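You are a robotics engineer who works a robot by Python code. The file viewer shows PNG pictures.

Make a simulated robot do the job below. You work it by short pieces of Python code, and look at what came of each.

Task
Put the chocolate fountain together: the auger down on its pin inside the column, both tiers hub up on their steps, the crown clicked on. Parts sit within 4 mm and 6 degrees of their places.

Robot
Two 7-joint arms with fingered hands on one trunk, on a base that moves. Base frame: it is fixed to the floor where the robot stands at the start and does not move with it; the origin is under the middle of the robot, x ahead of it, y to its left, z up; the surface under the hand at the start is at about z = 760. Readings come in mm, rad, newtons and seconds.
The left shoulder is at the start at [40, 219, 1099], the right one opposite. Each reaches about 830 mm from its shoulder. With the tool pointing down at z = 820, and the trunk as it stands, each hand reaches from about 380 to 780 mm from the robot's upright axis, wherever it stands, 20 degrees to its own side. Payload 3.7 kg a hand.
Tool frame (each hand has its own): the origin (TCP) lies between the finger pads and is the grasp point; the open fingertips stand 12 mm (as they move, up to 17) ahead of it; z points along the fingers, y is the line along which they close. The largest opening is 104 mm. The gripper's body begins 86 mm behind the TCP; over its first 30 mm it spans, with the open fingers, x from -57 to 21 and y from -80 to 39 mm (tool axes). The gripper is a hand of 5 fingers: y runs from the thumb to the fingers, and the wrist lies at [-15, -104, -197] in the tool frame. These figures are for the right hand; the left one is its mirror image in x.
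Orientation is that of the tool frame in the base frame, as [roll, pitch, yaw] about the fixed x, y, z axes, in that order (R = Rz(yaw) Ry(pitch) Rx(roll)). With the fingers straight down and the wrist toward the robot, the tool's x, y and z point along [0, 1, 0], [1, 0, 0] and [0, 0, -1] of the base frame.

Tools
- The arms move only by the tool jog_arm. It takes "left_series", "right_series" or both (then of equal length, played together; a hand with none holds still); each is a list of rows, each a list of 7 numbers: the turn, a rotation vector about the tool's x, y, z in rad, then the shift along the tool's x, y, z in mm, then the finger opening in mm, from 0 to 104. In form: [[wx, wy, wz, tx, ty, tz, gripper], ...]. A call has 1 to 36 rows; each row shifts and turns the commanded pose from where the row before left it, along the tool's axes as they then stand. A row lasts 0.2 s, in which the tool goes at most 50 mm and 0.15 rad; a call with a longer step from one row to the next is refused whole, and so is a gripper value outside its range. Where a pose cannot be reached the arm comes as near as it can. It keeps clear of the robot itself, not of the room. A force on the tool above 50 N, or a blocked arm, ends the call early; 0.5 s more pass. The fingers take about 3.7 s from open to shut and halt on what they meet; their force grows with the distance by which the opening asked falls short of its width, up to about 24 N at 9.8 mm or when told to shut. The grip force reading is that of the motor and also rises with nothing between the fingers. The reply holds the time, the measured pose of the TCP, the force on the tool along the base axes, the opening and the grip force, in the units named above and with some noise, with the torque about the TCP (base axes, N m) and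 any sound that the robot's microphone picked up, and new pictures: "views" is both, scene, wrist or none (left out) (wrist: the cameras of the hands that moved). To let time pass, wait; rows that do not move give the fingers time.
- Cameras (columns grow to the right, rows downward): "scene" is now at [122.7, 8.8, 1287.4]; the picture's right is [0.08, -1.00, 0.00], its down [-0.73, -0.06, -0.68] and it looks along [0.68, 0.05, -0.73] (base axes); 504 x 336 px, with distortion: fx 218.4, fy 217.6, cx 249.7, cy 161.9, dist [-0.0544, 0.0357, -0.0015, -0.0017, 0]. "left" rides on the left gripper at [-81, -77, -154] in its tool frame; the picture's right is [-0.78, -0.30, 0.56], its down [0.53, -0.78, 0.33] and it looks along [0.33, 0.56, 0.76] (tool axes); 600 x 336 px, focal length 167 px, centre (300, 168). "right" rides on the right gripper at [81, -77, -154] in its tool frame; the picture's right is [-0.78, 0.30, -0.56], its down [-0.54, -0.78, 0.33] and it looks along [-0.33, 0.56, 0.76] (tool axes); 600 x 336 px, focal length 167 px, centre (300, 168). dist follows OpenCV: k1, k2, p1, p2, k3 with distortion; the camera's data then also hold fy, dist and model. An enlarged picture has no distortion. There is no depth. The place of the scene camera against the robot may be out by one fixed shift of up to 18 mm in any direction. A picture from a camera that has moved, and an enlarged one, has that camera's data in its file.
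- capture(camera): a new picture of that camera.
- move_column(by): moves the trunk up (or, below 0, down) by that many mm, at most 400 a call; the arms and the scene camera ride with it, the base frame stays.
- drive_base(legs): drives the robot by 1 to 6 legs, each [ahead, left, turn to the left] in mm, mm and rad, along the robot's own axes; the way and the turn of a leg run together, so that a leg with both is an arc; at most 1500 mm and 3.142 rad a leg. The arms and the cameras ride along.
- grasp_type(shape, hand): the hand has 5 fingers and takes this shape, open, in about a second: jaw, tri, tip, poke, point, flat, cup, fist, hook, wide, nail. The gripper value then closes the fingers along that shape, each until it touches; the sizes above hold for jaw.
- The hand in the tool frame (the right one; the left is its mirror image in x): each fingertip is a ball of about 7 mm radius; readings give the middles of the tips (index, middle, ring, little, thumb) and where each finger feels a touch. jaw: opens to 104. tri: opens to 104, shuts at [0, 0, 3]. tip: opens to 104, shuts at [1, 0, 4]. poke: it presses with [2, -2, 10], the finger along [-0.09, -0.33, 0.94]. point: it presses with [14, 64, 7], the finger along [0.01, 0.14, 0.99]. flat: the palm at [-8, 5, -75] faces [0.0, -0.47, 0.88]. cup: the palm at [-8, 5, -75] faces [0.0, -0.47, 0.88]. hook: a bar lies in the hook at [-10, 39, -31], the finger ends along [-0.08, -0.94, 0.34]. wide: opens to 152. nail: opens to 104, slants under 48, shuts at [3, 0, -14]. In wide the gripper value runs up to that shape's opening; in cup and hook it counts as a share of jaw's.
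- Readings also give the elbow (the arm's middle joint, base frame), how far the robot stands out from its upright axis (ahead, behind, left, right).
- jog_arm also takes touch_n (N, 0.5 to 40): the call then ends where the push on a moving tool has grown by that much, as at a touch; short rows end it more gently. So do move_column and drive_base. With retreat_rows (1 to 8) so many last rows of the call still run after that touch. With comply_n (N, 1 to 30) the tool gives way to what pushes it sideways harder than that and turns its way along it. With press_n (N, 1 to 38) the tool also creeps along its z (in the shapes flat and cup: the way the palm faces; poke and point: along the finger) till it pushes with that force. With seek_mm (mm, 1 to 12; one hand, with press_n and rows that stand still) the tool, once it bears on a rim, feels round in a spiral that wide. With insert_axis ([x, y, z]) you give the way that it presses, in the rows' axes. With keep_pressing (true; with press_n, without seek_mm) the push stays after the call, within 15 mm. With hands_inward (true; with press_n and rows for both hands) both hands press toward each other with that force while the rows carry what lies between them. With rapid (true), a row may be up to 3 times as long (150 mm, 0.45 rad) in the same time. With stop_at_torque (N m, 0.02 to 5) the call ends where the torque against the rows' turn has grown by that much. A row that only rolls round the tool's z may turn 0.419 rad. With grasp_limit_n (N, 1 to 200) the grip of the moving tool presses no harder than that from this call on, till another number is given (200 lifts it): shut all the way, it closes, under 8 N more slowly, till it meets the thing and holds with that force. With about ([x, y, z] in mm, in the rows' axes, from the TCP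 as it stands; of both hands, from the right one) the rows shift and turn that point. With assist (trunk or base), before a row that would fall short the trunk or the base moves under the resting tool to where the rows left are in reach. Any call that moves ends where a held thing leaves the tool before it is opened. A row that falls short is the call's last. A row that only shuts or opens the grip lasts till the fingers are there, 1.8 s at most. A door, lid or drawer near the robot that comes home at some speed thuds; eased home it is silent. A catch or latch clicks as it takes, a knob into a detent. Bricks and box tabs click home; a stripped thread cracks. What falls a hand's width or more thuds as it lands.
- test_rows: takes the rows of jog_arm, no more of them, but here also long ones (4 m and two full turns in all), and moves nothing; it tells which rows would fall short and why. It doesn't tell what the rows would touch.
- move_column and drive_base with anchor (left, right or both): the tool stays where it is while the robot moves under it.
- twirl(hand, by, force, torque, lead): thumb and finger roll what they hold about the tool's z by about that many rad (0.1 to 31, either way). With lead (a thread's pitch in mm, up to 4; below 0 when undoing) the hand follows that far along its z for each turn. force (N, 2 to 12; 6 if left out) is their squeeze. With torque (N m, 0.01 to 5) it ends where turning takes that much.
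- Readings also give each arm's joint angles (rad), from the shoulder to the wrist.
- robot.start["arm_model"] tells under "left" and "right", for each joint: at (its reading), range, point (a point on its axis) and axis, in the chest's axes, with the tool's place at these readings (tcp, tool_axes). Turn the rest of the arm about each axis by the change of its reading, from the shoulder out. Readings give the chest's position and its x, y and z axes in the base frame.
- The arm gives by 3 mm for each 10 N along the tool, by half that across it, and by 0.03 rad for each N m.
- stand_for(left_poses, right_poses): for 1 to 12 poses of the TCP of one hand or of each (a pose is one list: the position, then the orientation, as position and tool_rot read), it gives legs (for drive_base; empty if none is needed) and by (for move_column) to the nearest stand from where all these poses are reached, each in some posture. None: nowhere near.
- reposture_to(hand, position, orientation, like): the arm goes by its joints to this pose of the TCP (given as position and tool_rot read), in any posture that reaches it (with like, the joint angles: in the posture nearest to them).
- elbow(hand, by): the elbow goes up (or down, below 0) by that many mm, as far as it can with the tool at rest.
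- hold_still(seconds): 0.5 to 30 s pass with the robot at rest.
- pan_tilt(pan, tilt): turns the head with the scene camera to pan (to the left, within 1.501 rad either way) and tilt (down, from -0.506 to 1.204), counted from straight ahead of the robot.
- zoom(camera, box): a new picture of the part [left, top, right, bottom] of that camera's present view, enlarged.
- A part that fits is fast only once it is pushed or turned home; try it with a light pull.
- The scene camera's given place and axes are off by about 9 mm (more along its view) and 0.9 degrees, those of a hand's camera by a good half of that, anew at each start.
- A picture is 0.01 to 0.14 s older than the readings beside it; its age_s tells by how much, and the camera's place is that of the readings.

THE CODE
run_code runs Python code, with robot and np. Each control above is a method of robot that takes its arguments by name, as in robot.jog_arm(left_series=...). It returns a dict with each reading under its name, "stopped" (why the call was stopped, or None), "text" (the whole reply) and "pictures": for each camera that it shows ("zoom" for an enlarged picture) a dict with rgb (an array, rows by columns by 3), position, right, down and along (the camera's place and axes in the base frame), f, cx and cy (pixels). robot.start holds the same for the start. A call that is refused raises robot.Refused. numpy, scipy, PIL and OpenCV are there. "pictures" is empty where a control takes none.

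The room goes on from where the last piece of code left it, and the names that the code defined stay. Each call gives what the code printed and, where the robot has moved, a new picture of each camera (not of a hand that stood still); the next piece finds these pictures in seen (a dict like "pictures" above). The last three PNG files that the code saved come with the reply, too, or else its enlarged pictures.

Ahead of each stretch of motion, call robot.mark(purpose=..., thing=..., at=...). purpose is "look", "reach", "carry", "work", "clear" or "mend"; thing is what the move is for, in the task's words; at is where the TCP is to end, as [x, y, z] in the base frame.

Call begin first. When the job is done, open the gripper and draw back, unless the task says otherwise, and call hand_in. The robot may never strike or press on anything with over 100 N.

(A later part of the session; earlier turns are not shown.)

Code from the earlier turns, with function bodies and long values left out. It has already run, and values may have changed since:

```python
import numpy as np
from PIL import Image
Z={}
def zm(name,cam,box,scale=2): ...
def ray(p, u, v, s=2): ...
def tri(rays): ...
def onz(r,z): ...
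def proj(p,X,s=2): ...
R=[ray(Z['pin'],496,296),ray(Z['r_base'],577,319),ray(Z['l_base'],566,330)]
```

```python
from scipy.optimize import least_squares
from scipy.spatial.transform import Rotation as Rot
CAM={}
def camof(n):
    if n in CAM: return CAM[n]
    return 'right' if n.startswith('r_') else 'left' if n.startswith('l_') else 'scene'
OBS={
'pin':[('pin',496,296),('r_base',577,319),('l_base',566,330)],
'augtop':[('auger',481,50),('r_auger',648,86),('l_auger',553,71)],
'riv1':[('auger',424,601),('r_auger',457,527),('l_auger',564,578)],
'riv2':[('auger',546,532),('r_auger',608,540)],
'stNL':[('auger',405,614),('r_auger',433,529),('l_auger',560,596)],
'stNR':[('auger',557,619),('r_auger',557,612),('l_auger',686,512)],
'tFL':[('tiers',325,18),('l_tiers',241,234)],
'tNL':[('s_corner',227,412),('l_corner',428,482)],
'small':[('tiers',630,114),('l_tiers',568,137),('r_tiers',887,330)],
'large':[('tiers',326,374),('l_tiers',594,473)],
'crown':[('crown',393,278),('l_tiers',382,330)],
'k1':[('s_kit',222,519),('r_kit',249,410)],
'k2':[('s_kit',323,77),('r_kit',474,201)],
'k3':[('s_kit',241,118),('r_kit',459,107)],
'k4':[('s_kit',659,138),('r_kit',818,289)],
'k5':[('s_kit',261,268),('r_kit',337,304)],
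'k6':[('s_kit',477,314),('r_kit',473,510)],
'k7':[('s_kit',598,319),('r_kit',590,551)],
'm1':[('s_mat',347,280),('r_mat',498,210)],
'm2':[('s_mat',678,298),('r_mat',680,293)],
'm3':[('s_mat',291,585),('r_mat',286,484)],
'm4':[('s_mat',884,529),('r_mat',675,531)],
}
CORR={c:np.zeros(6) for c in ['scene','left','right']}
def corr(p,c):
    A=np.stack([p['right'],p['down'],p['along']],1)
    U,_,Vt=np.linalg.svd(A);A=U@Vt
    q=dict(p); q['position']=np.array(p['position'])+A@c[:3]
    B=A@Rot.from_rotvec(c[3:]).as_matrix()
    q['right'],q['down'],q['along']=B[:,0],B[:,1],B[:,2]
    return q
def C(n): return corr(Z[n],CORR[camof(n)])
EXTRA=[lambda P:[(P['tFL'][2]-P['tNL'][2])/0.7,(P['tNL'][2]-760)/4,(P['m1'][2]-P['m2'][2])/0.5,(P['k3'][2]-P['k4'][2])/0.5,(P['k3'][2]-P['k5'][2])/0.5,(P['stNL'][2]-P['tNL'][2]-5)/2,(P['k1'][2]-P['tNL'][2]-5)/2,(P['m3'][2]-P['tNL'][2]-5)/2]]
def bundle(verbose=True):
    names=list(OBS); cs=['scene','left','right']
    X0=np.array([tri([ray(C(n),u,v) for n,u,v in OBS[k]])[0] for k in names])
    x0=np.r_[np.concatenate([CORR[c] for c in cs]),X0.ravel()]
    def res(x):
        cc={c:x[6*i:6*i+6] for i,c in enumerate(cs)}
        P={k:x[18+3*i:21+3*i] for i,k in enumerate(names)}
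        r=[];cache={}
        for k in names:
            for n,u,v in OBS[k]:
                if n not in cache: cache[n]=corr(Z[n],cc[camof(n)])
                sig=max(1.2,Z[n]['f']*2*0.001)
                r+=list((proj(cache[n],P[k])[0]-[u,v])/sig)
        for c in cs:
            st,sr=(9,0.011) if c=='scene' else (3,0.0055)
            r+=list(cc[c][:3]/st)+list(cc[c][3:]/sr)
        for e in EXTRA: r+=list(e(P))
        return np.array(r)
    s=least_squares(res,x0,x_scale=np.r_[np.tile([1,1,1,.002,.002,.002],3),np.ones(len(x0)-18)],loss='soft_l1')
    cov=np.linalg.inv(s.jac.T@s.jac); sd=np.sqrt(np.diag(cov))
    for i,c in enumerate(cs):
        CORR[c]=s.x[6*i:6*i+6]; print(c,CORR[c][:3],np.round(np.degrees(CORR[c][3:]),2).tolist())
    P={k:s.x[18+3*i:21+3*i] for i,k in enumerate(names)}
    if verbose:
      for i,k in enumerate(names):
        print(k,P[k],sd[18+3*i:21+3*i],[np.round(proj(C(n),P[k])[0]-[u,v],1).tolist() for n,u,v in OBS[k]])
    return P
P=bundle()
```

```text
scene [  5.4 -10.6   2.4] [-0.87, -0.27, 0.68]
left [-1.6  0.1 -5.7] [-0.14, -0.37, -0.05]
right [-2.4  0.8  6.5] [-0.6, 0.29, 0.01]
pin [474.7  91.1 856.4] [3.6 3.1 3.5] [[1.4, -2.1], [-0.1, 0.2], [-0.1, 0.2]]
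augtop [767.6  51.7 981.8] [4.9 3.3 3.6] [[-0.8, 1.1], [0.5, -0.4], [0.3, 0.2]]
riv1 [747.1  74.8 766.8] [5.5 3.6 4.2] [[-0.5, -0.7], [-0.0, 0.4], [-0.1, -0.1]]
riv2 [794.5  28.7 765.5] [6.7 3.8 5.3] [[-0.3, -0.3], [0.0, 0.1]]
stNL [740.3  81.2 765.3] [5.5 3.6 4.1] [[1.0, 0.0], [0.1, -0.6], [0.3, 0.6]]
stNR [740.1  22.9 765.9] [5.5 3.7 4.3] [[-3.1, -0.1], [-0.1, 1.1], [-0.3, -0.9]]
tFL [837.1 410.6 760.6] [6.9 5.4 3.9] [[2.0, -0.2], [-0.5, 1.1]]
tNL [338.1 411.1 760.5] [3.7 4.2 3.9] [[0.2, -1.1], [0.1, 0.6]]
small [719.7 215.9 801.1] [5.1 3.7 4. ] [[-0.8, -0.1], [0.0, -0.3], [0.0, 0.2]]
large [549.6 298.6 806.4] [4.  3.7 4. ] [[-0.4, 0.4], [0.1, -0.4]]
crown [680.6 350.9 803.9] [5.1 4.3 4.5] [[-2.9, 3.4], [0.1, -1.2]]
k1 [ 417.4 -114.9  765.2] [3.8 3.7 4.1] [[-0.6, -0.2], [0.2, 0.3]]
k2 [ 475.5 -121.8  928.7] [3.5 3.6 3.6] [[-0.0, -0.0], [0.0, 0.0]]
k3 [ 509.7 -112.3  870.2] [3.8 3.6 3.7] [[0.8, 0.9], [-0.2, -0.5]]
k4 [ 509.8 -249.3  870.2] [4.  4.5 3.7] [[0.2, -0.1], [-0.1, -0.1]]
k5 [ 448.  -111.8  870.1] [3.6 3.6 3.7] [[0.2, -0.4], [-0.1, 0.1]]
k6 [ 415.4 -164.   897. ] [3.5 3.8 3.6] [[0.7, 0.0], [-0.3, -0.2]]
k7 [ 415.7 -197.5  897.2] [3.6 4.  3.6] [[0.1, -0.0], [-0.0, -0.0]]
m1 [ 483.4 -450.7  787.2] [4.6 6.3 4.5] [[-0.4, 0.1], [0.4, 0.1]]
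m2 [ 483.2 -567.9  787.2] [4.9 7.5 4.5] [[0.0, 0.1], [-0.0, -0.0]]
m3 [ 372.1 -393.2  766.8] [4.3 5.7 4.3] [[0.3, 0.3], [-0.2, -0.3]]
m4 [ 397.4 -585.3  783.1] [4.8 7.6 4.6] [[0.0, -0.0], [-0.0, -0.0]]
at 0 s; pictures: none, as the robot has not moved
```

```python
from PIL import ImageDraw
def fitc(obs,x0,fix={}):
    # obs: {img:[(u,v),..]}, params x,y,z,r
    free=[i for i in range(4) if i not in fix]
    rays=[ray(C(n),u,v) for n in obs for u,v in obs[n]]
    def full(x):
        f=np.zeros(4)
        for i,v in fix.items(): f[i]=v
        f[free]=x; return f
    def res(x):
        f=full(x); return [np.linalg.norm(onz(r,f[2])[:2]-f[:2])-f[3] for r in rays]
    s=least_squares(res,np.array(x0,float)[free]); return full(s.x),round(float(np.sqrt(np.mean(s.fun**2))),2)
def over(n,circles=[],pts=[],name=None):
    p=C(n); im=Image.fromarray(p['rgb']); im=im.resize((im.width*2,im.height*2),Image.LANCZOS); d=ImageDraw.Draw(im)
    a=np.linspace(0,2*np.pi,73)
    for x,y,z,r in circles:
        uv=proj(p,np.stack([x+r*np.cos(a),y+r*np.sin(a),z+0*a],1))
        for u,v in uv: d.ellipse([u-1,v-1,u+1,v+1],fill=(255,0,0))
    for X in pts:
        u,v=proj(p,np.array(X,float))[0]; d.line([u-6,v,u+6,v],fill=(0,255,255));d.line([u,v-6,u,v+6],fill=(0,255,255))
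    im.save((name or 'o_'+n)+'.png')
TZ=760.5
sock=fitc({'pin':[(250,280),(505,77),(732,250),(480,453),(300,380),(660,390),(330,135),(660,125)],'r_base':[(206,312),(535,123),(848,295),(515,490)],'l_base':[(364,315),(600,179),(826,322),(600,458)]},[474,91,865,35]);print('sock',sock)
sockin=fitc({'pin':[(274,275),(505,96),(706,250),(480,432)],'r_base':[(244,310),(535,140),(820,298),(520,468)],'l_base':[(387,315),(600,193),(800,322),(600,440)]},[474,91,865,35]);print('sockin',sockin)
sx,sy=sock[0][:2]
sockbot=fitc({'pin':[(525,219),(400,257),(640,256),(340,318)],'r_base':[(363,360),(620,216),(470,248),(760,243)],'l_base':[(545,251),(731,365),(440,271),(680,292)]},[474,91,845,35],{0:sx,1:sy});print('sockbot',sockbot)
bowl=fitc({'base':[(168,300),(530,27),(824,240),(470,541)],'l_tiers':[(887,290),(1000,490),(1000,95)]},[474,91,880,120],{0:sx,1:sy});print('bowl',bowl)
colb=fitc({'col':[(316,566),(350,582),(385,588),(420,580),(437,565)],'s_kit':[(695,378),(730,394),(765,399),(795,391),(808,378)]},[520,-290,760,25],{2:TZ});print('colb',colb)
for z in [940,950,960,970,980]:
    print(fitc({'col':[(566,125),(615,95),(714,160),(665,190),(600,168),(680,113)]},[520,-290,z,20],{2:z}))
sm=fitc({'tiers':[(574,118),(636,80),(686,110),(622,149)],'l_tiers':[(518,145),(578,93),(619,128),(558,181)],'r_tiers':[(781,303),(845,266),(993,358),(930,397)]},[719,215,800,27]);print('small',sm)
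smi=fitc({'tiers':[(587,117),(635,88),(673,111),(624,140)],'r_tiers':[(805,308),(853,279),(972,351),(925,383)]},[719,215,800,27]);print('smallin',smi)
smb=fitc({'tiers':[(526,190),(761,172),(620,261),(560,243),(730,225)],'l_tiers':[(485,192),(693,155),(570,260),(610,83)],'r_tiers':[(680,368),(1110,478),(975,561),(780,505)]},[719,215,760,57]);print('smallbot',smb)
lg=fitc({'tiers':[(252,385),(340,320),(400,365),(310,430)],'l_tiers':[(528,470),(595,413),(661,477),(597,533)]},[549,298,805,30]);print('large',lg)
lgi=fitc({'tiers':[(266,383),(338,329),(387,366),(313,419)],'l_tiers':[(541,470),(595,423),(649,476),(597,522)]},[549,298,805,30]);print('largein',lgi)
lgb=fitc({'tiers':[(165,485),(310,602),(210,572),(430,572)],'l_tiers':[(462,497),(791,500),(635,648),(620,353)]},[549,298,760,80]);print('largebot',lgb)
cr=fitc({'crown':[(201,315),(440,160),(582,245),(335,403),(260,220),(510,345)],'l_tiers':[(334,335),(385,283),(430,325),(378,376)],'r_tiers':[(392,35),(300,86),(150,55)]},[680,350,805,27]);print('crown',cr)
crb=fitc({'crown':[(435,582),(627,460),(325,540),(560,550)],'l_tiers':[(447,348),(402,392)],'r_tiers':[(370,219),(443,188),(250,193)]},[680,350,760,24]);print('crownbot',crb)
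over('pin',[sock[0],sockin[0],sockbot[0]]);over('tiers',[sm[0],smi[0],smb[0],lg[0],lgi[0],lgb[0],cr[0],crb[0],bowl[0]])
```

```text
sock (array([474.6,  91.1, 864.4,  32.2]), 0.28)
sockin (array([474.5,  91.1, 864.6,  28.8]), 0.23)
sockbot (array([474.6,  91.1, 838.4,  27.5]), 0.51)
bowl (array([474.6,  91.1, 870.1, 105.3]), 0.67)
colb (array([ 510.5, -316.3,  760.5,   28.9]), 0.18)
(array([ 519.1, -327.3,  940. ,   19.5]), 0.53)
(array([ 508.1, -317.9,  950. ,   18.9]), 0.52)
(array([ 497.1, -308.5,  960. ,   18.4]), 0.5)
(array([ 486.2, -299.1,  970. ,   17.8]), 0.49)
(array([ 475.2, -289.7,  980. ,   17.3]), 0.47)
small (array([721.2, 216. , 799.9,  25.5]), 0.67)
smallin (array([721.2, 216. , 800.1,  19.5]), 0.51)
smallbot (array([721.3, 215.6, 761.4,  55.9]), 0.84)
large (array([550.7, 299. , 805.6,  28.8]), 0.36)
largein (array([550.2, 298.4, 806.5,  23.5]), 0.34)
largebot (array([552. , 299. , 759.2,  76.3]), 0.61)
crown (array([682.6, 351.7, 802.6,  28.9]), 0.67)
crownbot (array([684.7, 352.6, 757.7,  24.5]), 0.51)
at 0 s; pictures: o_pin.png, o_tiers.png
```

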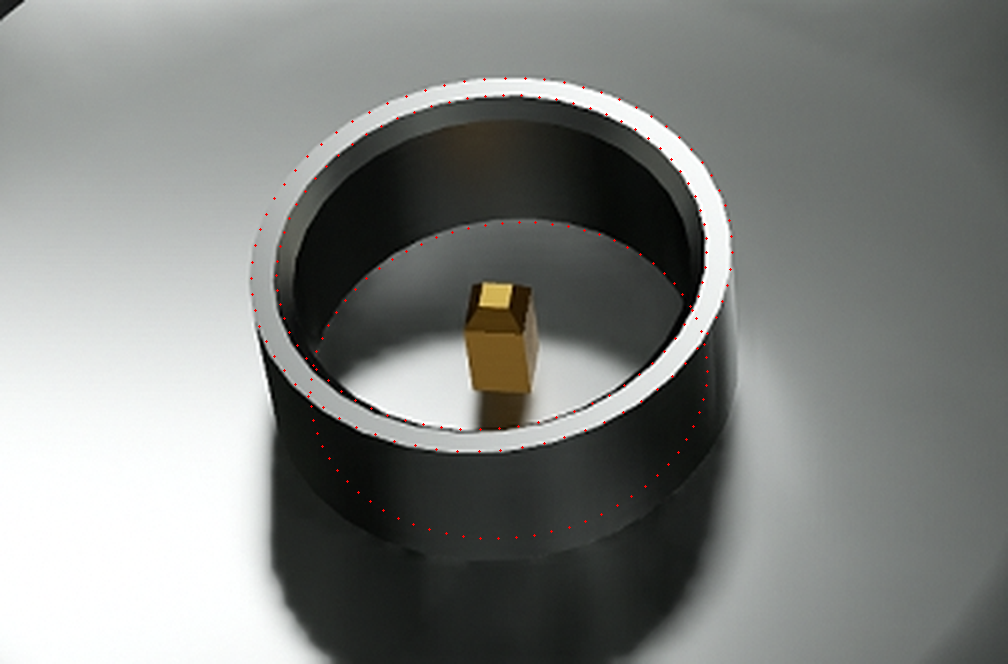

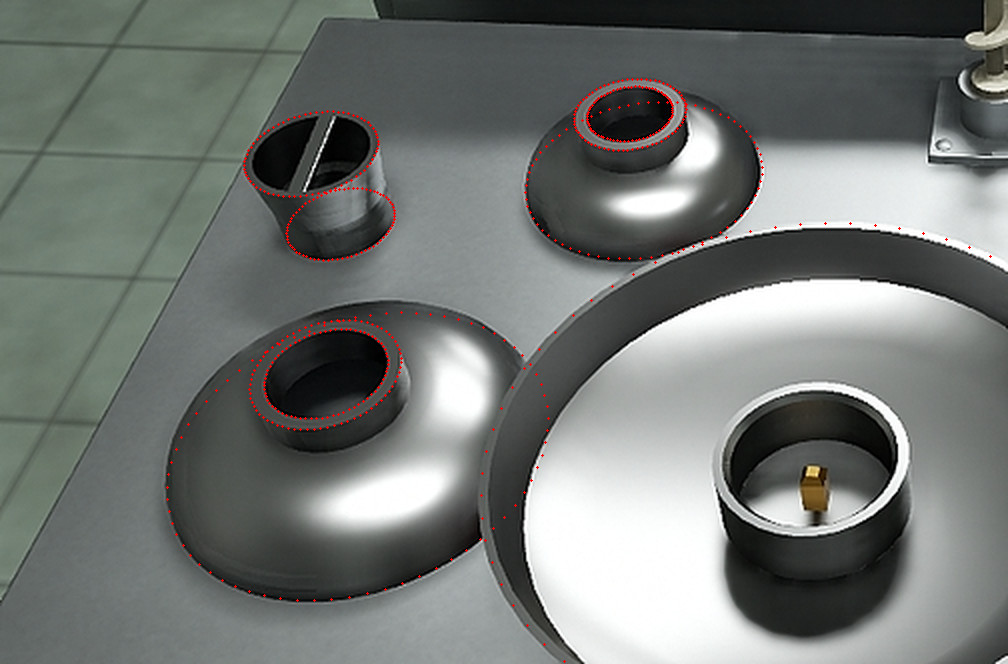

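```python
colb=fitc({'col':[(316,566),(350,582),(385,588),(420,580),(437,565)],'s_kit':[(695,378),(730,394),(765,399),(795,391),(808,378)]},[520,-290,760,25],{2:TZ,3:26});print('colb',colb)
cx_,cy_=colb[0][:2]
top=fitc({'col':[(566,125),(615,95),(714,160),(665,190),(600,168),(680,113)]},[520,-290,950,20],{0:cx_});print(top)
s2=fitc({'col':[(468,245),(500,295),(560,319),(610,314),(634,293)]},[520,-290,900,20],{0:cx_});print(s2)
s1=fitc({'col':[(378,360),(410,412),(470,440),(520,441),(556,410)]},[520,-290,860,20],{0:cx_});print(s1)
over('col',[colb[0],top[0],s2[0],s1[0]]); over('r_kit',[colb[0],top[0],s2[0],s1[0]])
import pprint; pprint.pprint(robot.start['arm_model'],width=200)
a=P['augtop']
for nm,(u,v) in dict(headbot=(481,140),fl=(500,157),hubtop=(485,524),cup=(485,522)).items():
    o,d=ray(C('auger'),u,v); print(nm,o+d*(a[0]-o[0])/d[0])
for nm,(u1,u2,v) in dict(head=(462,499,70),shaft=(469,495,230),flight=(444,522,260),hub=(458,513,524),cup=(440,530,525)).items():
    o,d=ray(C('auger'),u1,v); A=o+d*(a[0]-o[0])/d[0];o,d=ray(C('auger'),u2,v); B=o+d*(a[0]-o[0])/d[0]; print(nm,np.linalg.norm(A-B),(A+B)/2)
zm('s_rhand','scene',[320,0,504,150])
```

```text
colb (array([ 507.1, -316.5,  760.5,   26. ]), 0.52)
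(array([ 507.1, -317. ,  951. ,   18.9]), 0.52)
(array([ 507.1, -316.4,  900.1,   22.4]), 0.52)
(array([ 507.1, -316.2,  845.8,   26.3]), 0.28)
{'left': {'at': [1.4186, 1.07076, -0.58311, 1.78285, 1.26589, -1.87885, 0.48381],
          'axis': [[0.0, -1.0, -0.0008],
                   [0.1499, -0.0008, 0.9887],
                   [-0.474, -0.8777, 0.0712],
                   [0.6418, -0.3997, -0.6545],
                   [-0.4896, 0.4433, -0.7508],
                   [-0.3704, -0.8853, -0.2812],
                   [-0.6037, -0.0006, 0.7972]],
          'point': [[38.0, 149.8, 0.8], [38.0, 218.3, 0.8], [83.1, 301.8, -5.9], [200.4, 491.4, -6.7], [258.1, 465.9, 65.4], [355.6, 377.6, 214.9], [388.8, 377.6, 171.1]],
          'range': [[-1.15192, 2.96706], [-0.40143, 2.56563], [-2.56563, 2.56563], [0.03491, 2.51327], [-2.86234, 2.86234], [-2.00713, 2.00713], [-3.00197, 3.00197]],
          'slides': [False, False, False, False, False, False, False],
          'tcp': [460.5, 362.7, 17.9],
          'tool_axes': [[-0.0005, 1.0, 0.0004], [1.0, 0.0005, 0.0024], [0.0024, 0.0004, -1.0]]},
 'right': {'at': [1.54846, 0.70633, -1.00618, 1.91253, -2.01481, 1.80624, -2.13244],
           'axis': [[0.0, -1.0, -0.0008],
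                    [-0.0206, 0.0008, -0.9998],
                    [0.7606, -0.6491, -0.0161],
                    [-0.3299, -0.4078, 0.8514],
                    [0.272, 0.8226, 0.4993],
                    [-0.6746, 0.533, -0.5106],
                    [0.6039, 0.0007, -0.7971]],
           'point': [[38.0, -151.5, 0.5], [38.0, -220.0, 0.5], [110.4, -281.8, -1.1], [290.5, -413.0, 5.8], [334.0, -343.9, 55.8], [388.2, -180.1, 155.3], [421.4, -180.1, 111.4]],
           'range': [[-1.15192, 2.96706], [-0.40143, 2.56563], [-2.56563, 2.56563], [0.03491, 2.51327], [-2.86234, 2.86234], [-2.00713, 2.00713], [-3.00197, 3.00197]],
           'slides': [False, False, False, False, False, False, False],
           'tcp': [493.1, -164.9, -41.7],
           'tool_axes': [[0.0, 1.0, 0.0008], [1.0, 0.0, 0.0026], [0.0026, 0.0008, -1.0]]}}
headbot [767.6  51.7 951. ]
fl [767.6  45.4 945.1]
hubtop [767.6  51.7 789.7]
cup [767.6  51.6 790.7]
head 12.08019947428261 [767.6  51.7 975.4]
shaft 9.039002144738488 [767.6  51.7 917.7]
flight 27.44925980600486 [767.6  51.5 906.1]
hub 21.708008520263704 [767.6  51.5 789.7]
cup 35.540259224501824 [767.6  51.7 789.2]
s_rhand (332, 504, 3) 470.8 -85.4 356.6
at 0 s; pictures: o_col.png, o_r_kit.png, s_rhand.png
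```

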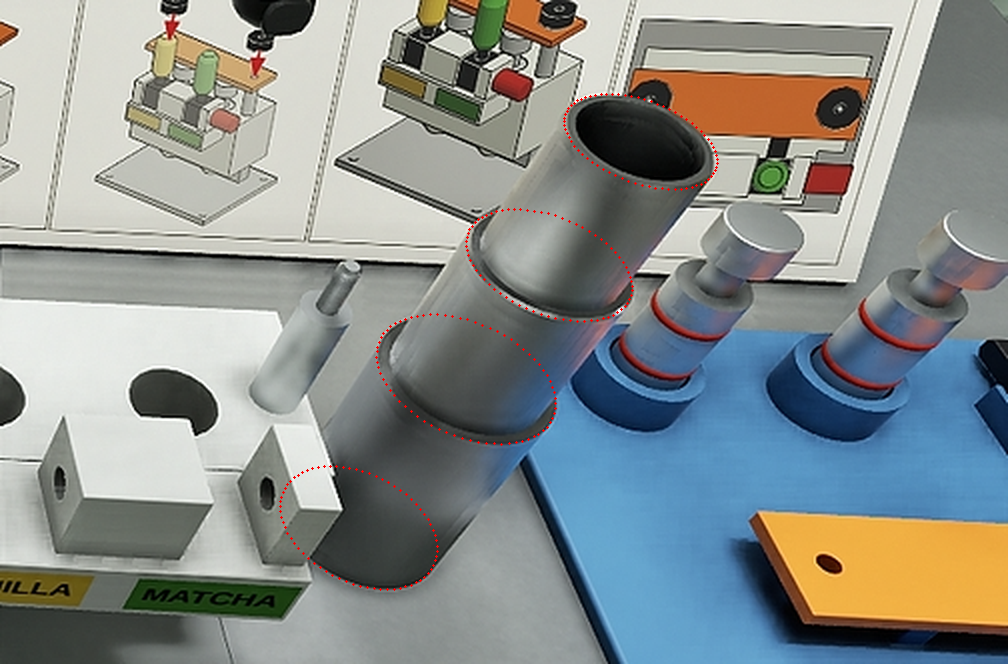

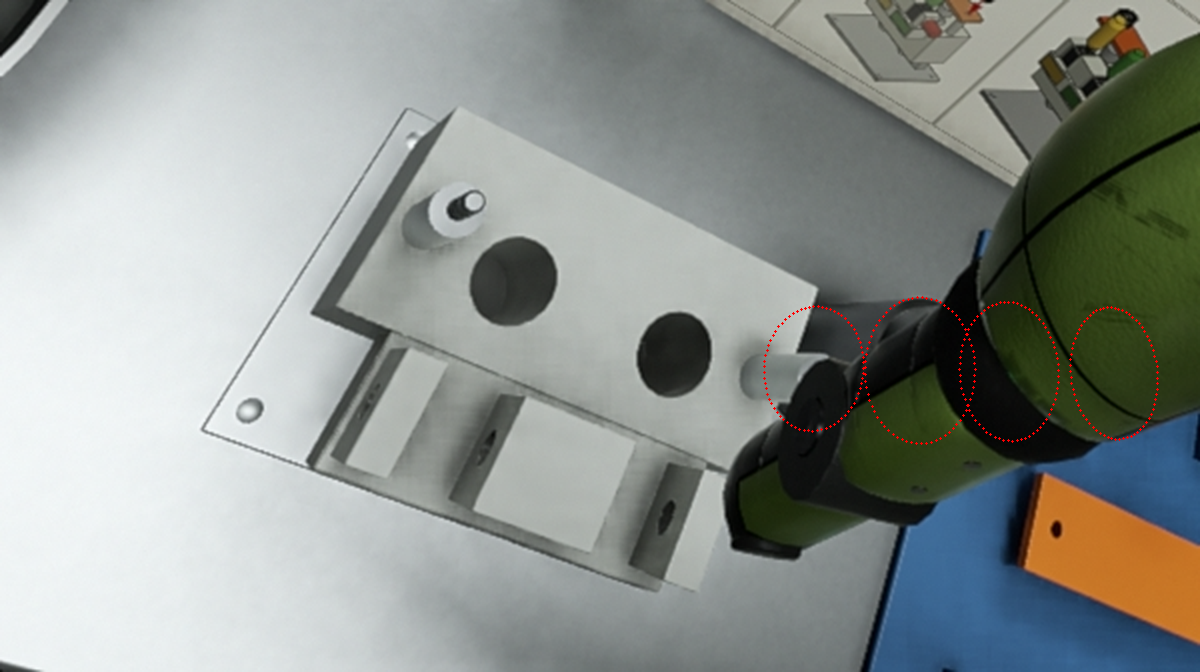

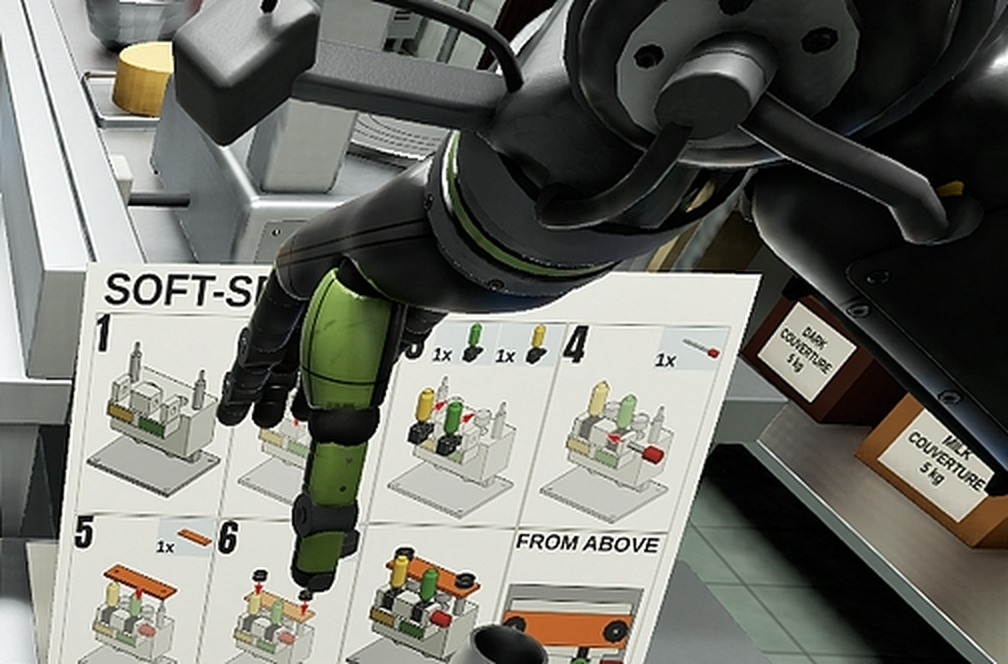

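```python
from scipy.spatial.transform import Slerp
R0=np.array([[0,1,0],[1,0,0],[0,0,-1.]]).T
def ori(hand,yaw=0,tilt=0):
    # yaw about vertical (deg, to the left), tilt about the closing line with the index side going up
    s=1 if hand=='right' else -1
    return Rot.from_euler('z',yaw,degrees=True).as_matrix()@R0@Rot.from_euler('y',s*tilt,degrees=True).as_matrix()
LAST=robot.start
def meas(h,r=None):
    r=r or LAST
    return np.array(r[h+'_position'],float),Rot.from_euler('xyz',r[h+'_tool_rot']).as_matrix()
CMD={h:(*meas(h),104.) for h in ['left','right']}
def plan(start,wps,v=38,w=0.11,blend=40,n=None,ramp=2.5):
    pts=[start]+list(wps)
    Ps=np.array([p[0] for p in pts],float); Rs=Rot.from_matrix([p[1] for p in pts]); G=np.array([p[2] for p in pts],float)
    seg=[max(np.linalg.norm(Ps[i+1]-Ps[i])/v,(Rs[i].inv()*Rs[i+1]).magnitude()/w,1e-3) for i in range(len(pts)-1)]
    S=np.r_[0,np.cumsum(seg)]; sl=Slerp(S,Rs)
    lin=lambda s:np.array([np.interp(s,S,Ps[:,k]) for k in range(3)])
    def pos(s):
        for i in range(1,len(pts)-1):
            b=min(blend/v,seg[i-1]/2,seg[i]/2)
            if abs(s-S[i])<b:
                t=(s-S[i]+b)/(2*b); return (1-t)**2*lin(S[i]-b)+2*t*(1-t)*Ps[i]+t*t*lin(S[i]+b)
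        return lin(s)
    if n is None: n=int(np.ceil(S[-1]+min(ramp,S[-1])))
    k=np.arange(n)+0.5; sp=np.minimum(1,np.minimum(k,n-k)/max(ramp,1e-3)); ss=np.minimum(np.cumsum(sp)/sp.sum()*S[-1],S[-1])
    return [(pos(s),sl(s).as_matrix(),float(np.interp(s,S,G))) for s in ss]
def torows(start,poses):
    rows=[];p,R=start[0],start[1]
    for q,Q,g in poses:
        rows.append([float(x) for x in np.r_[Rot.from_matrix(R.T@Q).as_rotvec(),R.T@(q-p),g]]);p,R=q,Q
    return rows
def show(r,hs):
    print('t',r['t'],'stopped:',r['stopped'])
    for l in r['text'].split('\n'):
        if any(l.startswith(h) for h in hs) or not (l.startswith('left') or l.startswith('right') or l.split(':')[0] in ['t','stands out','chest axes','head pan, tilt','robot x, y, heading','chest position']): print('  ',l)
def go(v=38,w=0.11,blend=40,ramp=2.5,hold=0,left=None,right=None,**kw):
    global LAST
    W={h:x for h,x in dict(left=left,right=right).items() if x}
    W={h:[(np.array(p,float),R,g) for p,R,g in x] for h,x in W.items()}
    n=max(len(plan(CMD[h],x,v,w,blend,ramp=ramp)) for h,x in W.items())
    args={}
    for h,x in W.items():
        ps=plan(CMD[h],x,v,w,blend,n=n,ramp=ramp); ps+=[ps[-1]]*hold
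        args[h+'_series']=torows(CMD[h],ps)
    r=robot.jog_arm(**args,**kw); LAST=r
    for h,x in W.items():
        CMD[h]=x[-1] if (r['stopped'] is None and 'press_n' not in kw and 'comply_n' not in kw) else (*meas(h),x[-1][2])
        p,R=meas(h); print(h,'err',p-x[-1][0],np.round(np.degrees(Rot.from_matrix(R@x[-1][1].T).as_rotvec()),2).tolist())
    show(r,list(W)); return r
def test(h,wps,start=None):
    wps=[(np.array(p,float),R,g) for p,R,g in wps]
    r=robot.test_rows(**{h+'_series':torows(CMD[h],wps)}); print(r['text']); return r
AM=robot.start['arm_model']
def fk(h,q,chest=None):
    m=AM[h]; R=np.eye(3); t=np.zeros(3); pts=[]
    for i in range(7):
        a=np.array(m['axis'][i]);p=np.array(m['point'][i]); pts.append(R@p+t)
        Q=Rot.from_rotvec(a/np.linalg.norm(a)*(q[i]-m['at'][i])).as_matrix()
        t=R@(p-Q@p)+t; R=R@Q
    c=np.array(chest if chest is not None else LAST['chest position'])
    return R@np.array(m['tcp'])+t+c,R@np.array(m['tool_axes']).T,np.array(pts)+c
def ik(h,p,R,q0=None,dz=0):
    m=AM[h]; rg=np.array(m['range']); q0=np.array(q0 if q0 is not None else LAST[h+'_joint angles']); mid=rg.mean(1); half=(rg[:,1]-rg[:,0])/2
    ch=np.array(LAST['chest position'])+[0,0,dz]
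    def res(q):
        a,B,_=fk(h,q,ch); return np.r_[a-p,300*Rot.from_matrix(B@R.T).as_rotvec(),1.0*((q-mid)/half)**3,0.2*(q-q0)]
    s=least_squares(res,np.clip(q0,rg[:,0]+1e-3,rg[:,1]-1e-3),bounds=(rg[:,0],rg[:,1]))
    return s.x,float(np.linalg.norm(s.fun[:6])),float(np.min(half-abs(s.x-mid))),fk(h,s.x,ch)[2][3]
def pik(h,p,yaw,tilt,dz=0):
    q,e,mg,el=ik(h,np.array(p,float),ori(h,yaw,tilt),dz=dz); print(h,p,yaw,tilt,'err %.1f margin %.2f'%(e,mg),np.round(q,2).tolist(),el)
print(ori('left',0,35).round(2).tolist(),ori('right',0,35).round(2).tolist())
for y in [-20,0,20]: pik('right',[508,-317,930],y,0)
for y in [0,20,40]: pik('right',[508,-317,1130],y,0)
for y in [0,20,40,60]: pik('right',[475,91,1100],y,0)
for t in [0,35,50]:
  for y in [0,30,60]:
    pik('left',[768,52,972],y,t);pik('left',[475,91,1245],y,t);pik('left',[475,91,1045],y,t)
o,d=ray(C('s_kit'),181,66);print('board',onz((o,d),TZ)); print(onz(ray(C('col'),856,283),TZ))
print('board top',tri([ray(C('s_rhand'),88,263),ray(corr(robot.start['pictures']['right'],CORR['right']),316,66,1)]))
```

```text
[[0.0, 1.0, 0.0], [0.82, 0.0, -0.57], [-0.57, 0.0, -0.82]] [[0.0, 1.0, 0.0], [0.82, 0.0, 0.57], [0.57, 0.0, -0.82]]
right [508, -317, 930] -20 0 err 0.0 margin 0.56 [1.65, 1.13, -1.57, 1.96, -2.12, 1.38, -1.92] [ 193.  -497.9 1110.3]
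right [508, -317, 930] 0 0 err 0.0 margin 0.59 [1.55, 1.21, -1.46, 1.92, -1.98, 1.19, -2.36] [ 171.3 -509.1 1098.5]
right [508, -317, 930] 20 0 err 0.0 margin 0.14 [1.49, 1.23, -1.38, 1.83, -1.73, 1.07, -2.86] [ 162.8 -512.7 1092.1]
right [508, -317, 1130] 0 0 err 0.0 margin 0.47 [2.08, 1.04, -1.5, 1.65, -1.64, 1.53, -2.53] [ 194.7 -482.8 1186.8]
right [508, -317, 1130] 20 0 err 0.0 margin 0.06 [1.96, 1.05, -1.35, 1.55, -1.5, 1.5, -2.94] [ 198.7 -485.9 1168.6]
right [508, -317, 1130] 40 0 err 65.2 margin 0.00 [1.61, 0.98, -0.84, 1.65, -1.57, 1.68, -3.0] [ 227.9 -474.9 1119.8]
right [475, 91, 1100] 0 0 err 0.0 margin 0.43 [2.18, 0.03, -1.66, 1.43, -1.6, 1.48, -1.73] [ 301.2 -208.6 1278.7]
right [475, 91, 1100] 20 0 err 0.0 margin 0.53 [2.09, 0.13, -1.56, 1.5, -1.62, 1.36, -2.06] [ 314.8 -241.5 1256. ]
right [475, 91, 1100] 40 0 err 0.0 margin 0.54 [1.98, 0.2, -1.46, 1.49, -1.57, 1.27, -2.46] [ 326.8 -262.  1227.9]
right [475, 91, 1100] 60 0 err 0.0 margin 0.09 [1.86, 0.2, -1.32, 1.4, -1.48, 1.29, -2.91] [ 339.7 -264.  1193.2]
left [768, 52, 972] 0 0 err 28.6 margin 0.10 [1.64, -0.18, -0.97, 0.13, 0.79, -1.04, 0.34] [ 346.8  144.1 1131.2]
left [475, 91, 1245] 0 0 err 0.0 margin 0.33 [2.35, 0.44, -1.54, 1.41, 1.68, -1.68, 0.98] [ 247.8  336.4 1308.2]
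left [475, 91, 1045] 0 0 err 0.0 margin 0.51 [1.99, 0.62, -1.59, 1.94, 1.35, -1.5, 1.34] [ 286.1  385.3 1210.4]
left [768, 52, 972] 30 0 err 45.4 margin 0.10 [1.64, -0.26, -1.03, 0.13, 0.54, -1.21, 0.95] [ 340.6  121.3 1129.7]
left [475, 91, 1245] 30 0 err 0.0 margin 0.19 [2.48, 0.28, -1.77, 1.3, 1.74, -1.82, 1.4] [ 232.   286.7 1342.6]
left [475, 91, 1045] 30 0 err 0.0 margin 0.37 [2.18, 0.42, -1.82, 1.84, 1.49, -1.64, 1.85] [ 286.2  329.9 1265.7]
left [768, 52, 972] 60 0 err 81.1 margin 0.10 [1.64, -0.3, -1.08, 0.13, 0.46, -1.45, 1.44] [ 336.1  108.1 1128.4]
left [475, 91, 1245] 60 0 err 0.0 margin 0.01 [2.53, 0.07, -1.98, 1.06, 1.88, -2.0, 1.73] [ 228.1  221.4 1354.8]
left [475, 91, 1045] 60 0 err 0.0 margin 0.26 [2.27, 0.21, -2.0, 1.62, 1.75, -1.75, 2.24] [ 284.6  268.3 1295.1]
left [768, 52, 972] 0 35 err 12.3 margin 0.10 [1.56, -0.03, -0.7, 0.13, 1.2, -0.92, 0.18] [ 356.4  197.  1111.1]
left [475, 91, 1245] 0 35 err 0.0 margin 0.58 [2.02, 0.73, -1.17, 1.64, 1.68, -1.43, 1.25] [ 258.9  417.  1215.1]
left [475, 91, 1045] 0 35 err 0.0 margin 0.44 [1.45, 0.91, -1.08, 2.07, 1.29, -1.2, 1.38] [ 248.   458.  1084.9]
left [768, 52, 972] 30 35 err 0.0 margin 0.52 [1.46, 0.11, -1.11, 0.71, 0.8, -0.98, 1.33] [ 355.9  237.1 1074.8]
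left [475, 91, 1245] 30 35 err 0.0 margin 0.43 [2.26, 0.66, -1.4, 1.77, 1.5, -1.57, 1.87] [ 239.9  397.8 1268.5]
left [475, 91, 1045] 30 35 err 0.0 margin 0.29 [1.74, 0.8, -1.38, 2.22, 1.03, -1.51, 2.15] [ 271.4  431.3 1143.1]
left [768, 52, 972] 60 35 err 0.0 margin 0.30 [1.53, -0.1, -1.23, 0.51, 0.53, -1.23, 1.92] [ 353.3  168.3 1093.5]
left [475, 91, 1245] 60 35 err 0.0 margin 0.25 [2.5, 0.43, -1.7, 1.69, 1.57, -1.76, 2.37] [ 219.2  333.7 1334.5]
left [475, 91, 1045] 60 35 err 0.0 margin 0.19 [2.09, 0.5, -1.75, 2.13, 1.21, -1.74, 2.81] [ 291.   353.  1239.4]
left [768, 52, 972] 0 50 err 10.8 margin 0.10 [1.49, 0.02, -0.52, 0.13, 1.34, -0.9, 0.08] [ 357.2  214.8 1092.3]
left [475, 91, 1245] 0 50 err 0.0 margin 0.72 [1.8, 0.82, -0.97, 1.75, 1.65, -1.29, 1.36] [ 259.4  438.8 1163.3]
left [475, 91, 1045] 0 50 err 0.0 margin 0.41 [1.12, 0.94, -0.78, 2.1, 1.29, -1.05, 1.36] [ 223.5  466.9 1025.2]
left [768, 52, 972] 30 50 err 0.0 margin 0.62 [1.28, 0.22, -0.92, 0.93, 0.67, -0.84, 1.45] [ 343.4  271.4 1022.4]
left [475, 91, 1245] 30 50 err 0.0 margin 0.54 [2.08, 0.78, -1.23, 1.96, 1.34, -1.47, 2.06] [ 244.3  429.  1220.4]
left [475, 91, 1045] 30 50 err 0.0 margin 0.17 [1.29, 0.85, -1.0, 2.34, 0.76, -1.47, 2.15] [ 256.5  445.  1048.1]
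left [768, 52, 972] 60 50 err 0.0 margin 0.44 [1.29, 0.04, -0.96, 0.91, 0.12, -1.22, 2.1] [ 348.   214.3 1022.5]
left [475, 91, 1245] 60 50 err 0.0 margin 0.27 [2.4, 0.54, -1.58, 1.92, 1.34, -1.74, 2.62] [ 229.8  364.7 1307.4]
left [475, 91, 1045] 60 50 err 0.0 margin 0.09 [1.79, 0.57, -1.54, 2.3, 0.82, -1.91, 2.91] [ 310.5  373.3 1159.4]
board [ 636.8 -119.2  760.5]
[ 637.2 -547.6  760.5]
board top (array([ 755.1, -112. , 1040.6]), [1.4, 1.4])
at 0 s; pictures: none, as the robot has not moved
```

```python
robot.mark(purpose='reach',thing='column',at=[508,-315,932])
r=robot.grasp_type(shape='tri',hand='right'); LAST=r; show(r,['right'])
Rr=ori('right',0,0)
r=go(right=[([506,-305,1020],Rr,85),([508,-314.5,975],Rr,76)])
```

```text
t 0.9 stopped: None
   right_position: [497.6, -164.0, 1055.1]
   right_tool_rot: [-3.141, 0.002, 1.571]
   right_contact_force: [0.7, -0.3, -0.4]
   right_wrist_torque: [0.01, 0.03, 0.02]
   right_gripper_width: 102.1
   right_gripper_force: 0.0
   right_shape: tri
   right_fingertips: [[7.7, 57.9, 2.1], [-9.2, 59.4, 4.0], [-25.4, -7.2, -50.1], [-36.3, -8.3, -55.3], [-0.7, -58.5, 2.1]]
   right_joint angles: [1.55, 0.705, -1.007, 1.911, -2.014, 1.806, -2.133]
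   right_elbow: [294.1, -411.1, 1106.0]
   trunk travel left (down, up): [-337.0, 135.0]
right err [-0.2 -1.1  0.2] [-0.0, 0.03, 0.01]
t 3.6 stopped: None
   right_position: [507.8, -315.6, 975.2]
   right_tool_rot: [-3.141, 0.0, 1.571]
   right_contact_force: [-0.5, 0.1, 0.1]
   right_wrist_torque: [0.01, 0.04, -0.01]
   right_gripper_width: 75.5
   right_gripper_force: 0.1
   right_shape: tri
   right_fingertips: [[8.1, 45.2, 4.3], [-8.8, 45.5, 3.3], [-25.1, -6.9, -55.2], [-36.4, -8.3, -62.3], [0.4, -45.7, 2.9]]
   right_joint angles: [1.314, 1.141, -0.998, 1.909, -1.983, 1.431, -2.45]
   right_elbow: [184.1, -499.5, 1073.0]
   right joints allow a turn about the tool's z of: [2.967, -0.349]
   trunk travel left (down, up): [-337.0, 135.0]
at 4 s; pictures: scene, right
```

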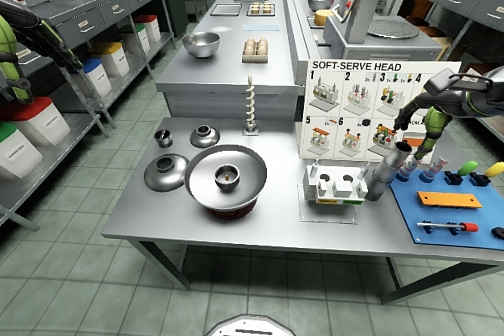

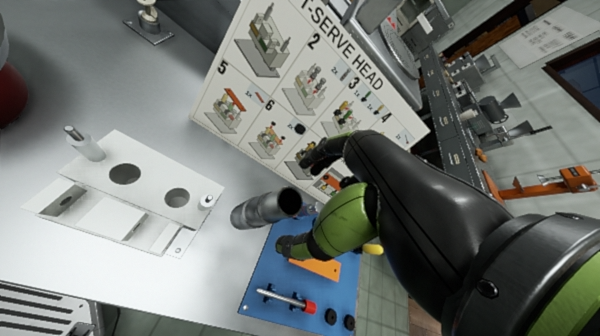

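```python
def tips(h,r=None):
    r=r or LAST; p,R=meas(h,r); return p+np.array(r[h+'_fingertips'])@R.T
zm('r_col','right',[215,130,385,270]); zm('r_kit2','right',[10,110,240,270]); zm('s_h2','scene',[370,85,480,175])
T=tips('right'); print(T)
over('r_col',[colb[0],top[0],s2[0],s1[0]],T[[0,1,4]]); over('s_h2',[top[0]],T[[0,1,4]]); over('r_kit2',[],[P[k] for k in P if k[0]=='k'])
```

```text
r_col (336, 600, 3) 400.1 300.0 91.2
r_kit2 (336, 600, 3) 350.1 630.0 121.8
s_h2 (332, 504, 3) 783.5 -389.4 282.3
[[ 553.  -307.5  970.9]
 [ 553.3 -324.4  971.9]
 [ 500.9 -340.7 1030.4]
 [ 499.5 -352.  1037.5]
 [ 462.1 -315.2  972.3]]
at 4 s; pictures: o_r_col.png, o_s_h2.png, o_r_kit2.png
```

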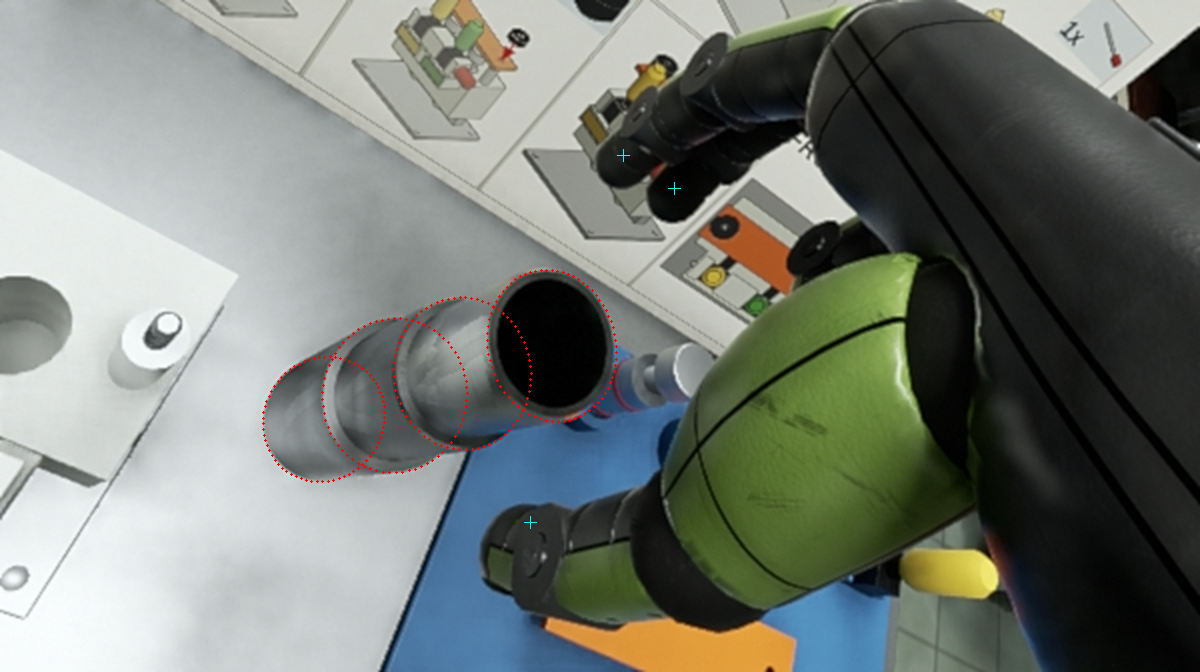

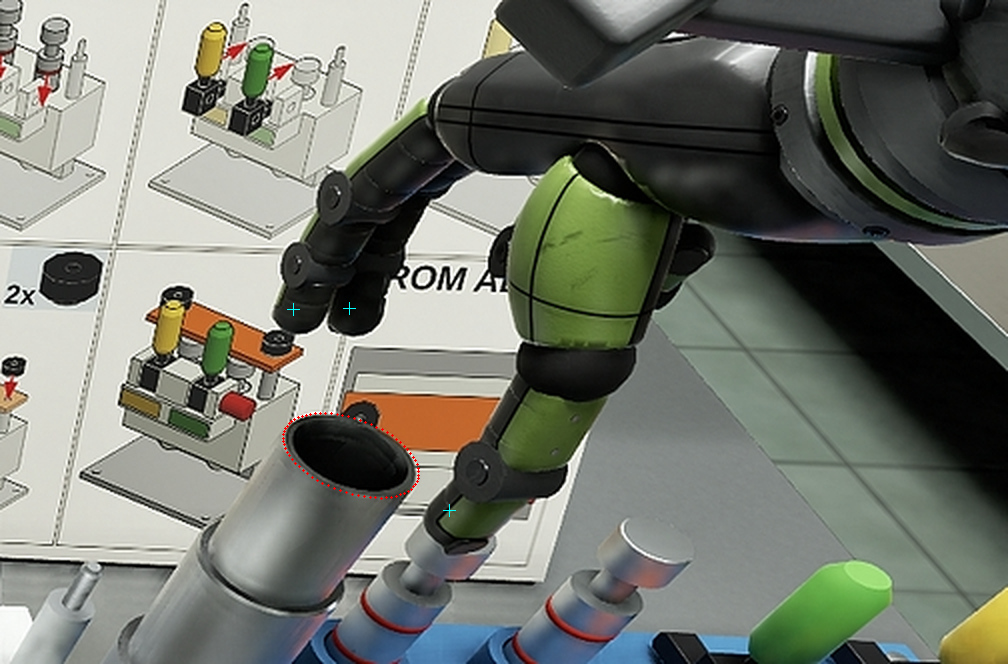

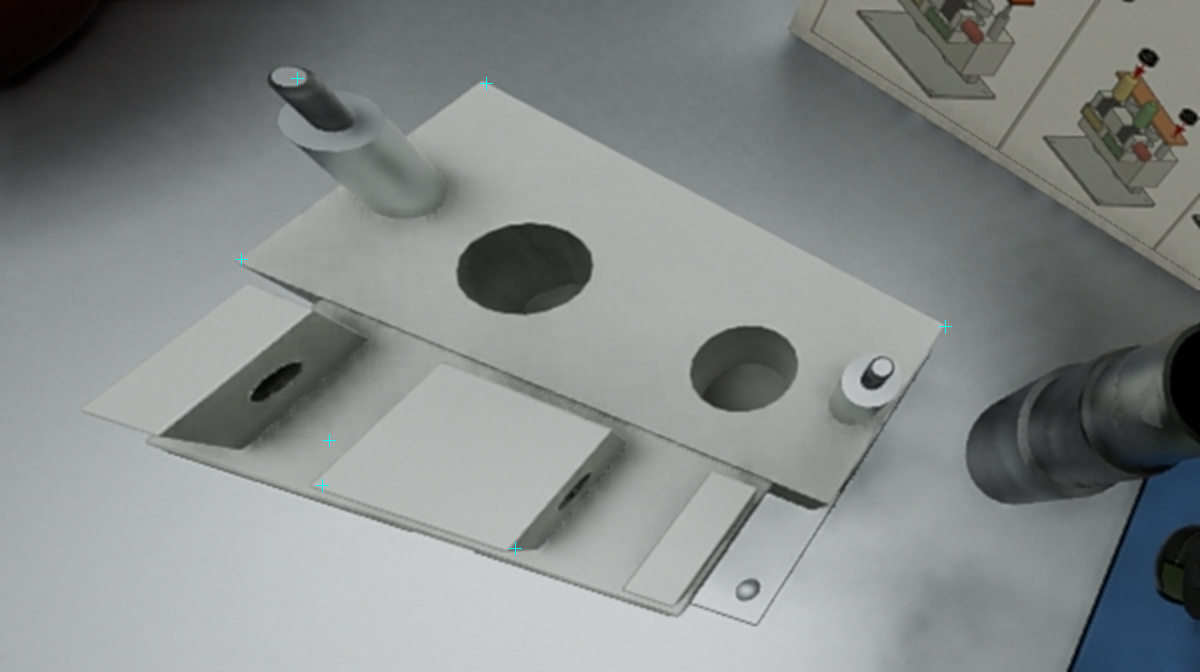

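```python
for k,(u,v) in dict(k2=(289,77),k3=(481,81),k4=(942,327),k5=(236,261),k6=(311,486),k7=(507,551)).items(): OBS[k].append(('r_kit2',u,v))
OBS['k8']=[('s_kit',729,94),('r_kit2',883,366)]
OBS['k9']=[('s_kit',610,541),('r_kit2',747,589)]
OBS['coltop']=[('col',640,141),('r_col',550,346)]
P=bundle()
top=fitc({'col':[(566,125),(615,95),(714,160),(665,190),(600,168),(680,113)],'r_col':[(489,340),(547,271),(613,350),(553,420)]},[520,-290,950,20]);print(top)
```

```text
scene [  4.3 -11.2   3.9] [-0.99, -0.2, 0.77]
left [-1.  -0.1 -4.5] [-0.15, -0.2, 0.07]
right [-3.8  0.8  6.5] [-0.77, 0.24, 0.06]
pin [473.4  91.3 857.3] [3.3 3.  3.4] [[0.9, -1.9], [-0.1, 0.3], [-0.2, 0.1]]
augtop [765.   51.4 981.3] [3.8 2.9 3.5] [[-0.7, 1.1], [0.6, -0.4], [0.3, 0.2]]
riv1 [743.9  74.4 767.8] [4.2 3.1 3.7] [[-0.5, -0.6], [-0.0, 0.4], [-0.1, -0.1]]
riv2 [790.9  28.5 766.4] [5.4 3.2 5. ] [[-0.2, -0.2], [0.0, 0.1]]
stNL [737.1  80.7 766.4] [4.1 3.1 3.6] [[1.0, -0.0], [0.1, -0.7], [0.3, 0.6]]
stNR [736.8  22.7 767. ] [4.2 3.1 3.8] [[-3.0, -0.1], [-0.0, 1.1], [-0.3, -0.8]]
tFL [833.4 407.8 762. ] [5.3 3.8 3.4] [[1.9, -0.3], [-0.5, 1.1]]
tNL [338.1 409.8 761.9] [3.6 3.4 3.3] [[0.4, -1.0], [-0.0, 0.6]]
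small [717.2 214.8 801.9] [4.1 3.1 3.6] [[-0.8, -0.1], [0.0, -0.3], [-0.0, 0.2]]
large [548.2 297.4 807.4] [3.6 3.1 3.7] [[-0.4, 0.4], [0.1, -0.4]]
crown [678.5 349.1 804.8] [4.3 3.4 4.1] [[-2.9, 3.4], [0.1, -1.2]]
k1 [ 415.7 -113.6  766.8] [3.3 3.1 3.5] [[-0.6, -0.1], [0.2, 0.2]]
k2 [ 474.1 -120.6  929.2] [3.  3.  3.3] [[-0.1, -0.1], [0.2, -0.3], [-0.1, 0.3]]
k3 [ 508. -111.  871.] [3.1 3.  3.3] [[0.4, 0.4], [-0.3, -1.2], [0.0, 0.7]]
k4 [ 507.4 -247.3  871. ] [3.1 3.1 3.3] [[0.1, 0.2], [-0.5, 0.3], [0.4, -0.4]]
k5 [ 446.5 -110.8  870.7] [3.1 3.  3.3] [[0.6, 0.2], [0.4, 0.3], [-0.3, -0.6]]
k6 [ 414.  -162.3  898.3] [3.  3.  3.3] [[0.5, -0.9], [-0.6, -0.3], [0.1, 0.4]]
k7 [ 414.1 -195.8  898.2] [3.  3.  3.3] [[0.3, 0.1], [-0.2, 0.5], [0.1, -0.5]]
m1 [ 480.8 -447.6  788.6] [3.1 3.5 3.9] [[-0.4, 0.1], [0.4, 0.1]]
m2 [ 480.3 -564.1  788.6] [3.1 3.7 3.9] [[0.0, 0.1], [0.0, -0.0]]
m3 [ 370.1 -390.2  768.5] [3.1 3.4 3.7] [[0.3, 0.3], [-0.2, -0.3]]
m4 [ 395.  -581.3  784.8] [3.1 3.8 4. ] [[0.0, -0.0], [-0.0, -0.0]]
k8 [ 474.5 -237.4  928.8] [3.  3.  3.5] [[0.1, 0.1], [-0.0, -0.0]]
k9 [ 415.9 -244.3  766.8] [3.2 3.1 3.6] [[-0.3, -0.2], [0.1, 0.2]]
coltop [ 503.8 -313.9  952.2] [3.1 3.1 3.7] [[0.3, 0.1], [-0.1, -0.1]]
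(array([ 505.7, -315.4,  950.6,   18.6]), 0.48)
at 4 s; pictures: none, as the robot has not moved
```

```python
r=go(right=[([506,-314.2,934],Rr,56)],v=20)
r=go(right=[([506,-314.2,934],Rr,0)],hold=2)
```

```text
right err [-1.8 -1.3 -0.1] [-0.11, 0.03, 0.01]
t 5.1 stopped: None
   right_position: [504.2, -315.5, 933.9]
   right_tool_rot: [-3.141, 0.002, 1.571]
   right_contact_force: [-0.7, -0.4, -0.5]
   right_wrist_torque: [-0.01, 0.01, 0.02]
   right_gripper_width: 50.3
   right_gripper_force: 0.0
   right_shape: tri
   right_fingertips: [[7.7, 33.1, 4.1], [-9.5, 32.8, 4.2], [-25.0, -6.4, -55.5], [-35.3, -8.2, -62.2], [0.2, -30.9, 3.5]]
   right_joint angles: [1.222, 1.173, -1.03, 1.946, -2.044, 1.333, -2.414]
   right_elbow: [175.2, -506.2, 1059.6]
   right joints allow a turn about the tool's z of: [5.585, -0.349]
   trunk travel left (down, up): [-337.0, 135.0]
right err [-1.8 -1.2 -0.5] [-0.0, 0.03, 0.01]
t 7.5 stopped: None
   right_position: [504.2, -315.4, 933.5]
   right_tool_rot: [-3.141, 0.0, 1.571]
   right_contact_force: [-0.7, 1.0, 0.7]
   right_mean force: [0.12, -0.07, -0.08]
   right_wrist_torque: [-0.03, 0.03, 0.03]
   right_gripper_width: 31.0
   right_gripper_force: 23.9
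   right_shape: tri
   right_fingertips: [[8.4, 26.1, 3.5], [-8.7, 25.3, 3.4], [-25.2, -7.7, -63.5], [-35.6, -7.2, -68.0], [0.1, -18.1, 3.4]]
   right_touch: [[8.2, 22.3, 4.1], [-7.0, 23.6, 3.8], -, -, [0.2, -12.7, 3.2]]
   right_joint angles: [1.222, 1.173, -1.03, 1.948, -2.044, 1.333, -2.412]
   right_elbow: [175.2, -506.2, 1059.6]
   right joints allow a turn about the tool's z of: [5.585, -0.349]
   trunk travel left (down, up): [-337.0, 135.0]
at 8 s; pictures: scene, right
```

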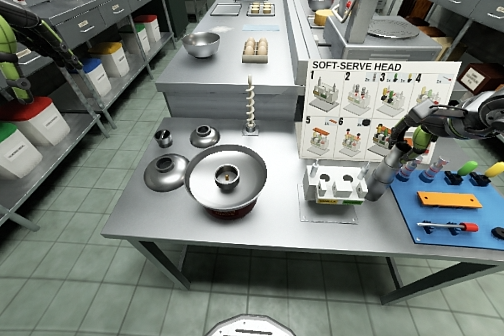

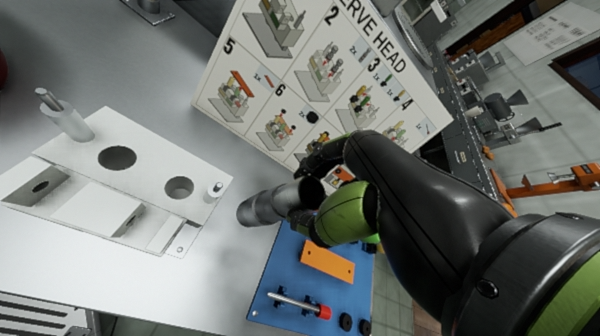

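```python
def sync(h): CMD[h]=(*meas(h),CMD[h][2])
sync('right')
R20=ori('right',20,0)
wps=[([504,-318,1150],ori('right',0,0),0),([478,50,1150],ori('right',18,0),0),([470,90,1110],R20,0),([470,90,1058],R20,0)]
t=test('right',wps)
ps=plan(CMD['right'],[(np.array(p,float),R,g) for p,R,g in wps],v=34,blend=50)
print(len(ps)); print(np.array([p[0] for p in ps]))
```

```text
every row is in reach
right fingertips at the last pose, as now bent (base frame): [[491.0, 108.0, 1055.0], [498.0, 92.0, 1056.0], [472.0, 65.0, 1122.0], [476.0, 55.0, 1127.0], [453.0, 85.0, 1056.0]]
23
[[ 504.2 -315.5  940.2]
 [ 504.2 -315.7  960.5]
 [ 504.1 -316.1  994.2]
 [ 504.1 -316.5 1027.9]
 [ 504.1 -316.9 1061.6]
 [ 504.1 -317.3 1095.3]
 [ 503.7 -313.5 1124.8]
 [ 502.6 -298.3 1143.1]
 [ 500.7 -271.6 1149.9]
 [ 498.3 -238.  1150. ]
 [ 496.  -204.4 1150. ]
 [ 493.6 -170.7 1150. ]
 [ 491.2 -137.1 1150. ]
 [ 488.8 -103.5 1150. ]
 [ 486.5  -69.8 1150. ]
 [ 484.1  -36.2 1150. ]
 [ 481.7   -2.6 1150. ]
 [ 479.3   30.8 1149.4]
 [ 475.8   59.8 1138.5]
 [ 471.6   81.9 1115.2]
 [ 470.    90.  1085. ]
 [ 470.    90.  1064.7]
 [ 470.    90.  1058. ]]
at 8 s; pictures: scene
```

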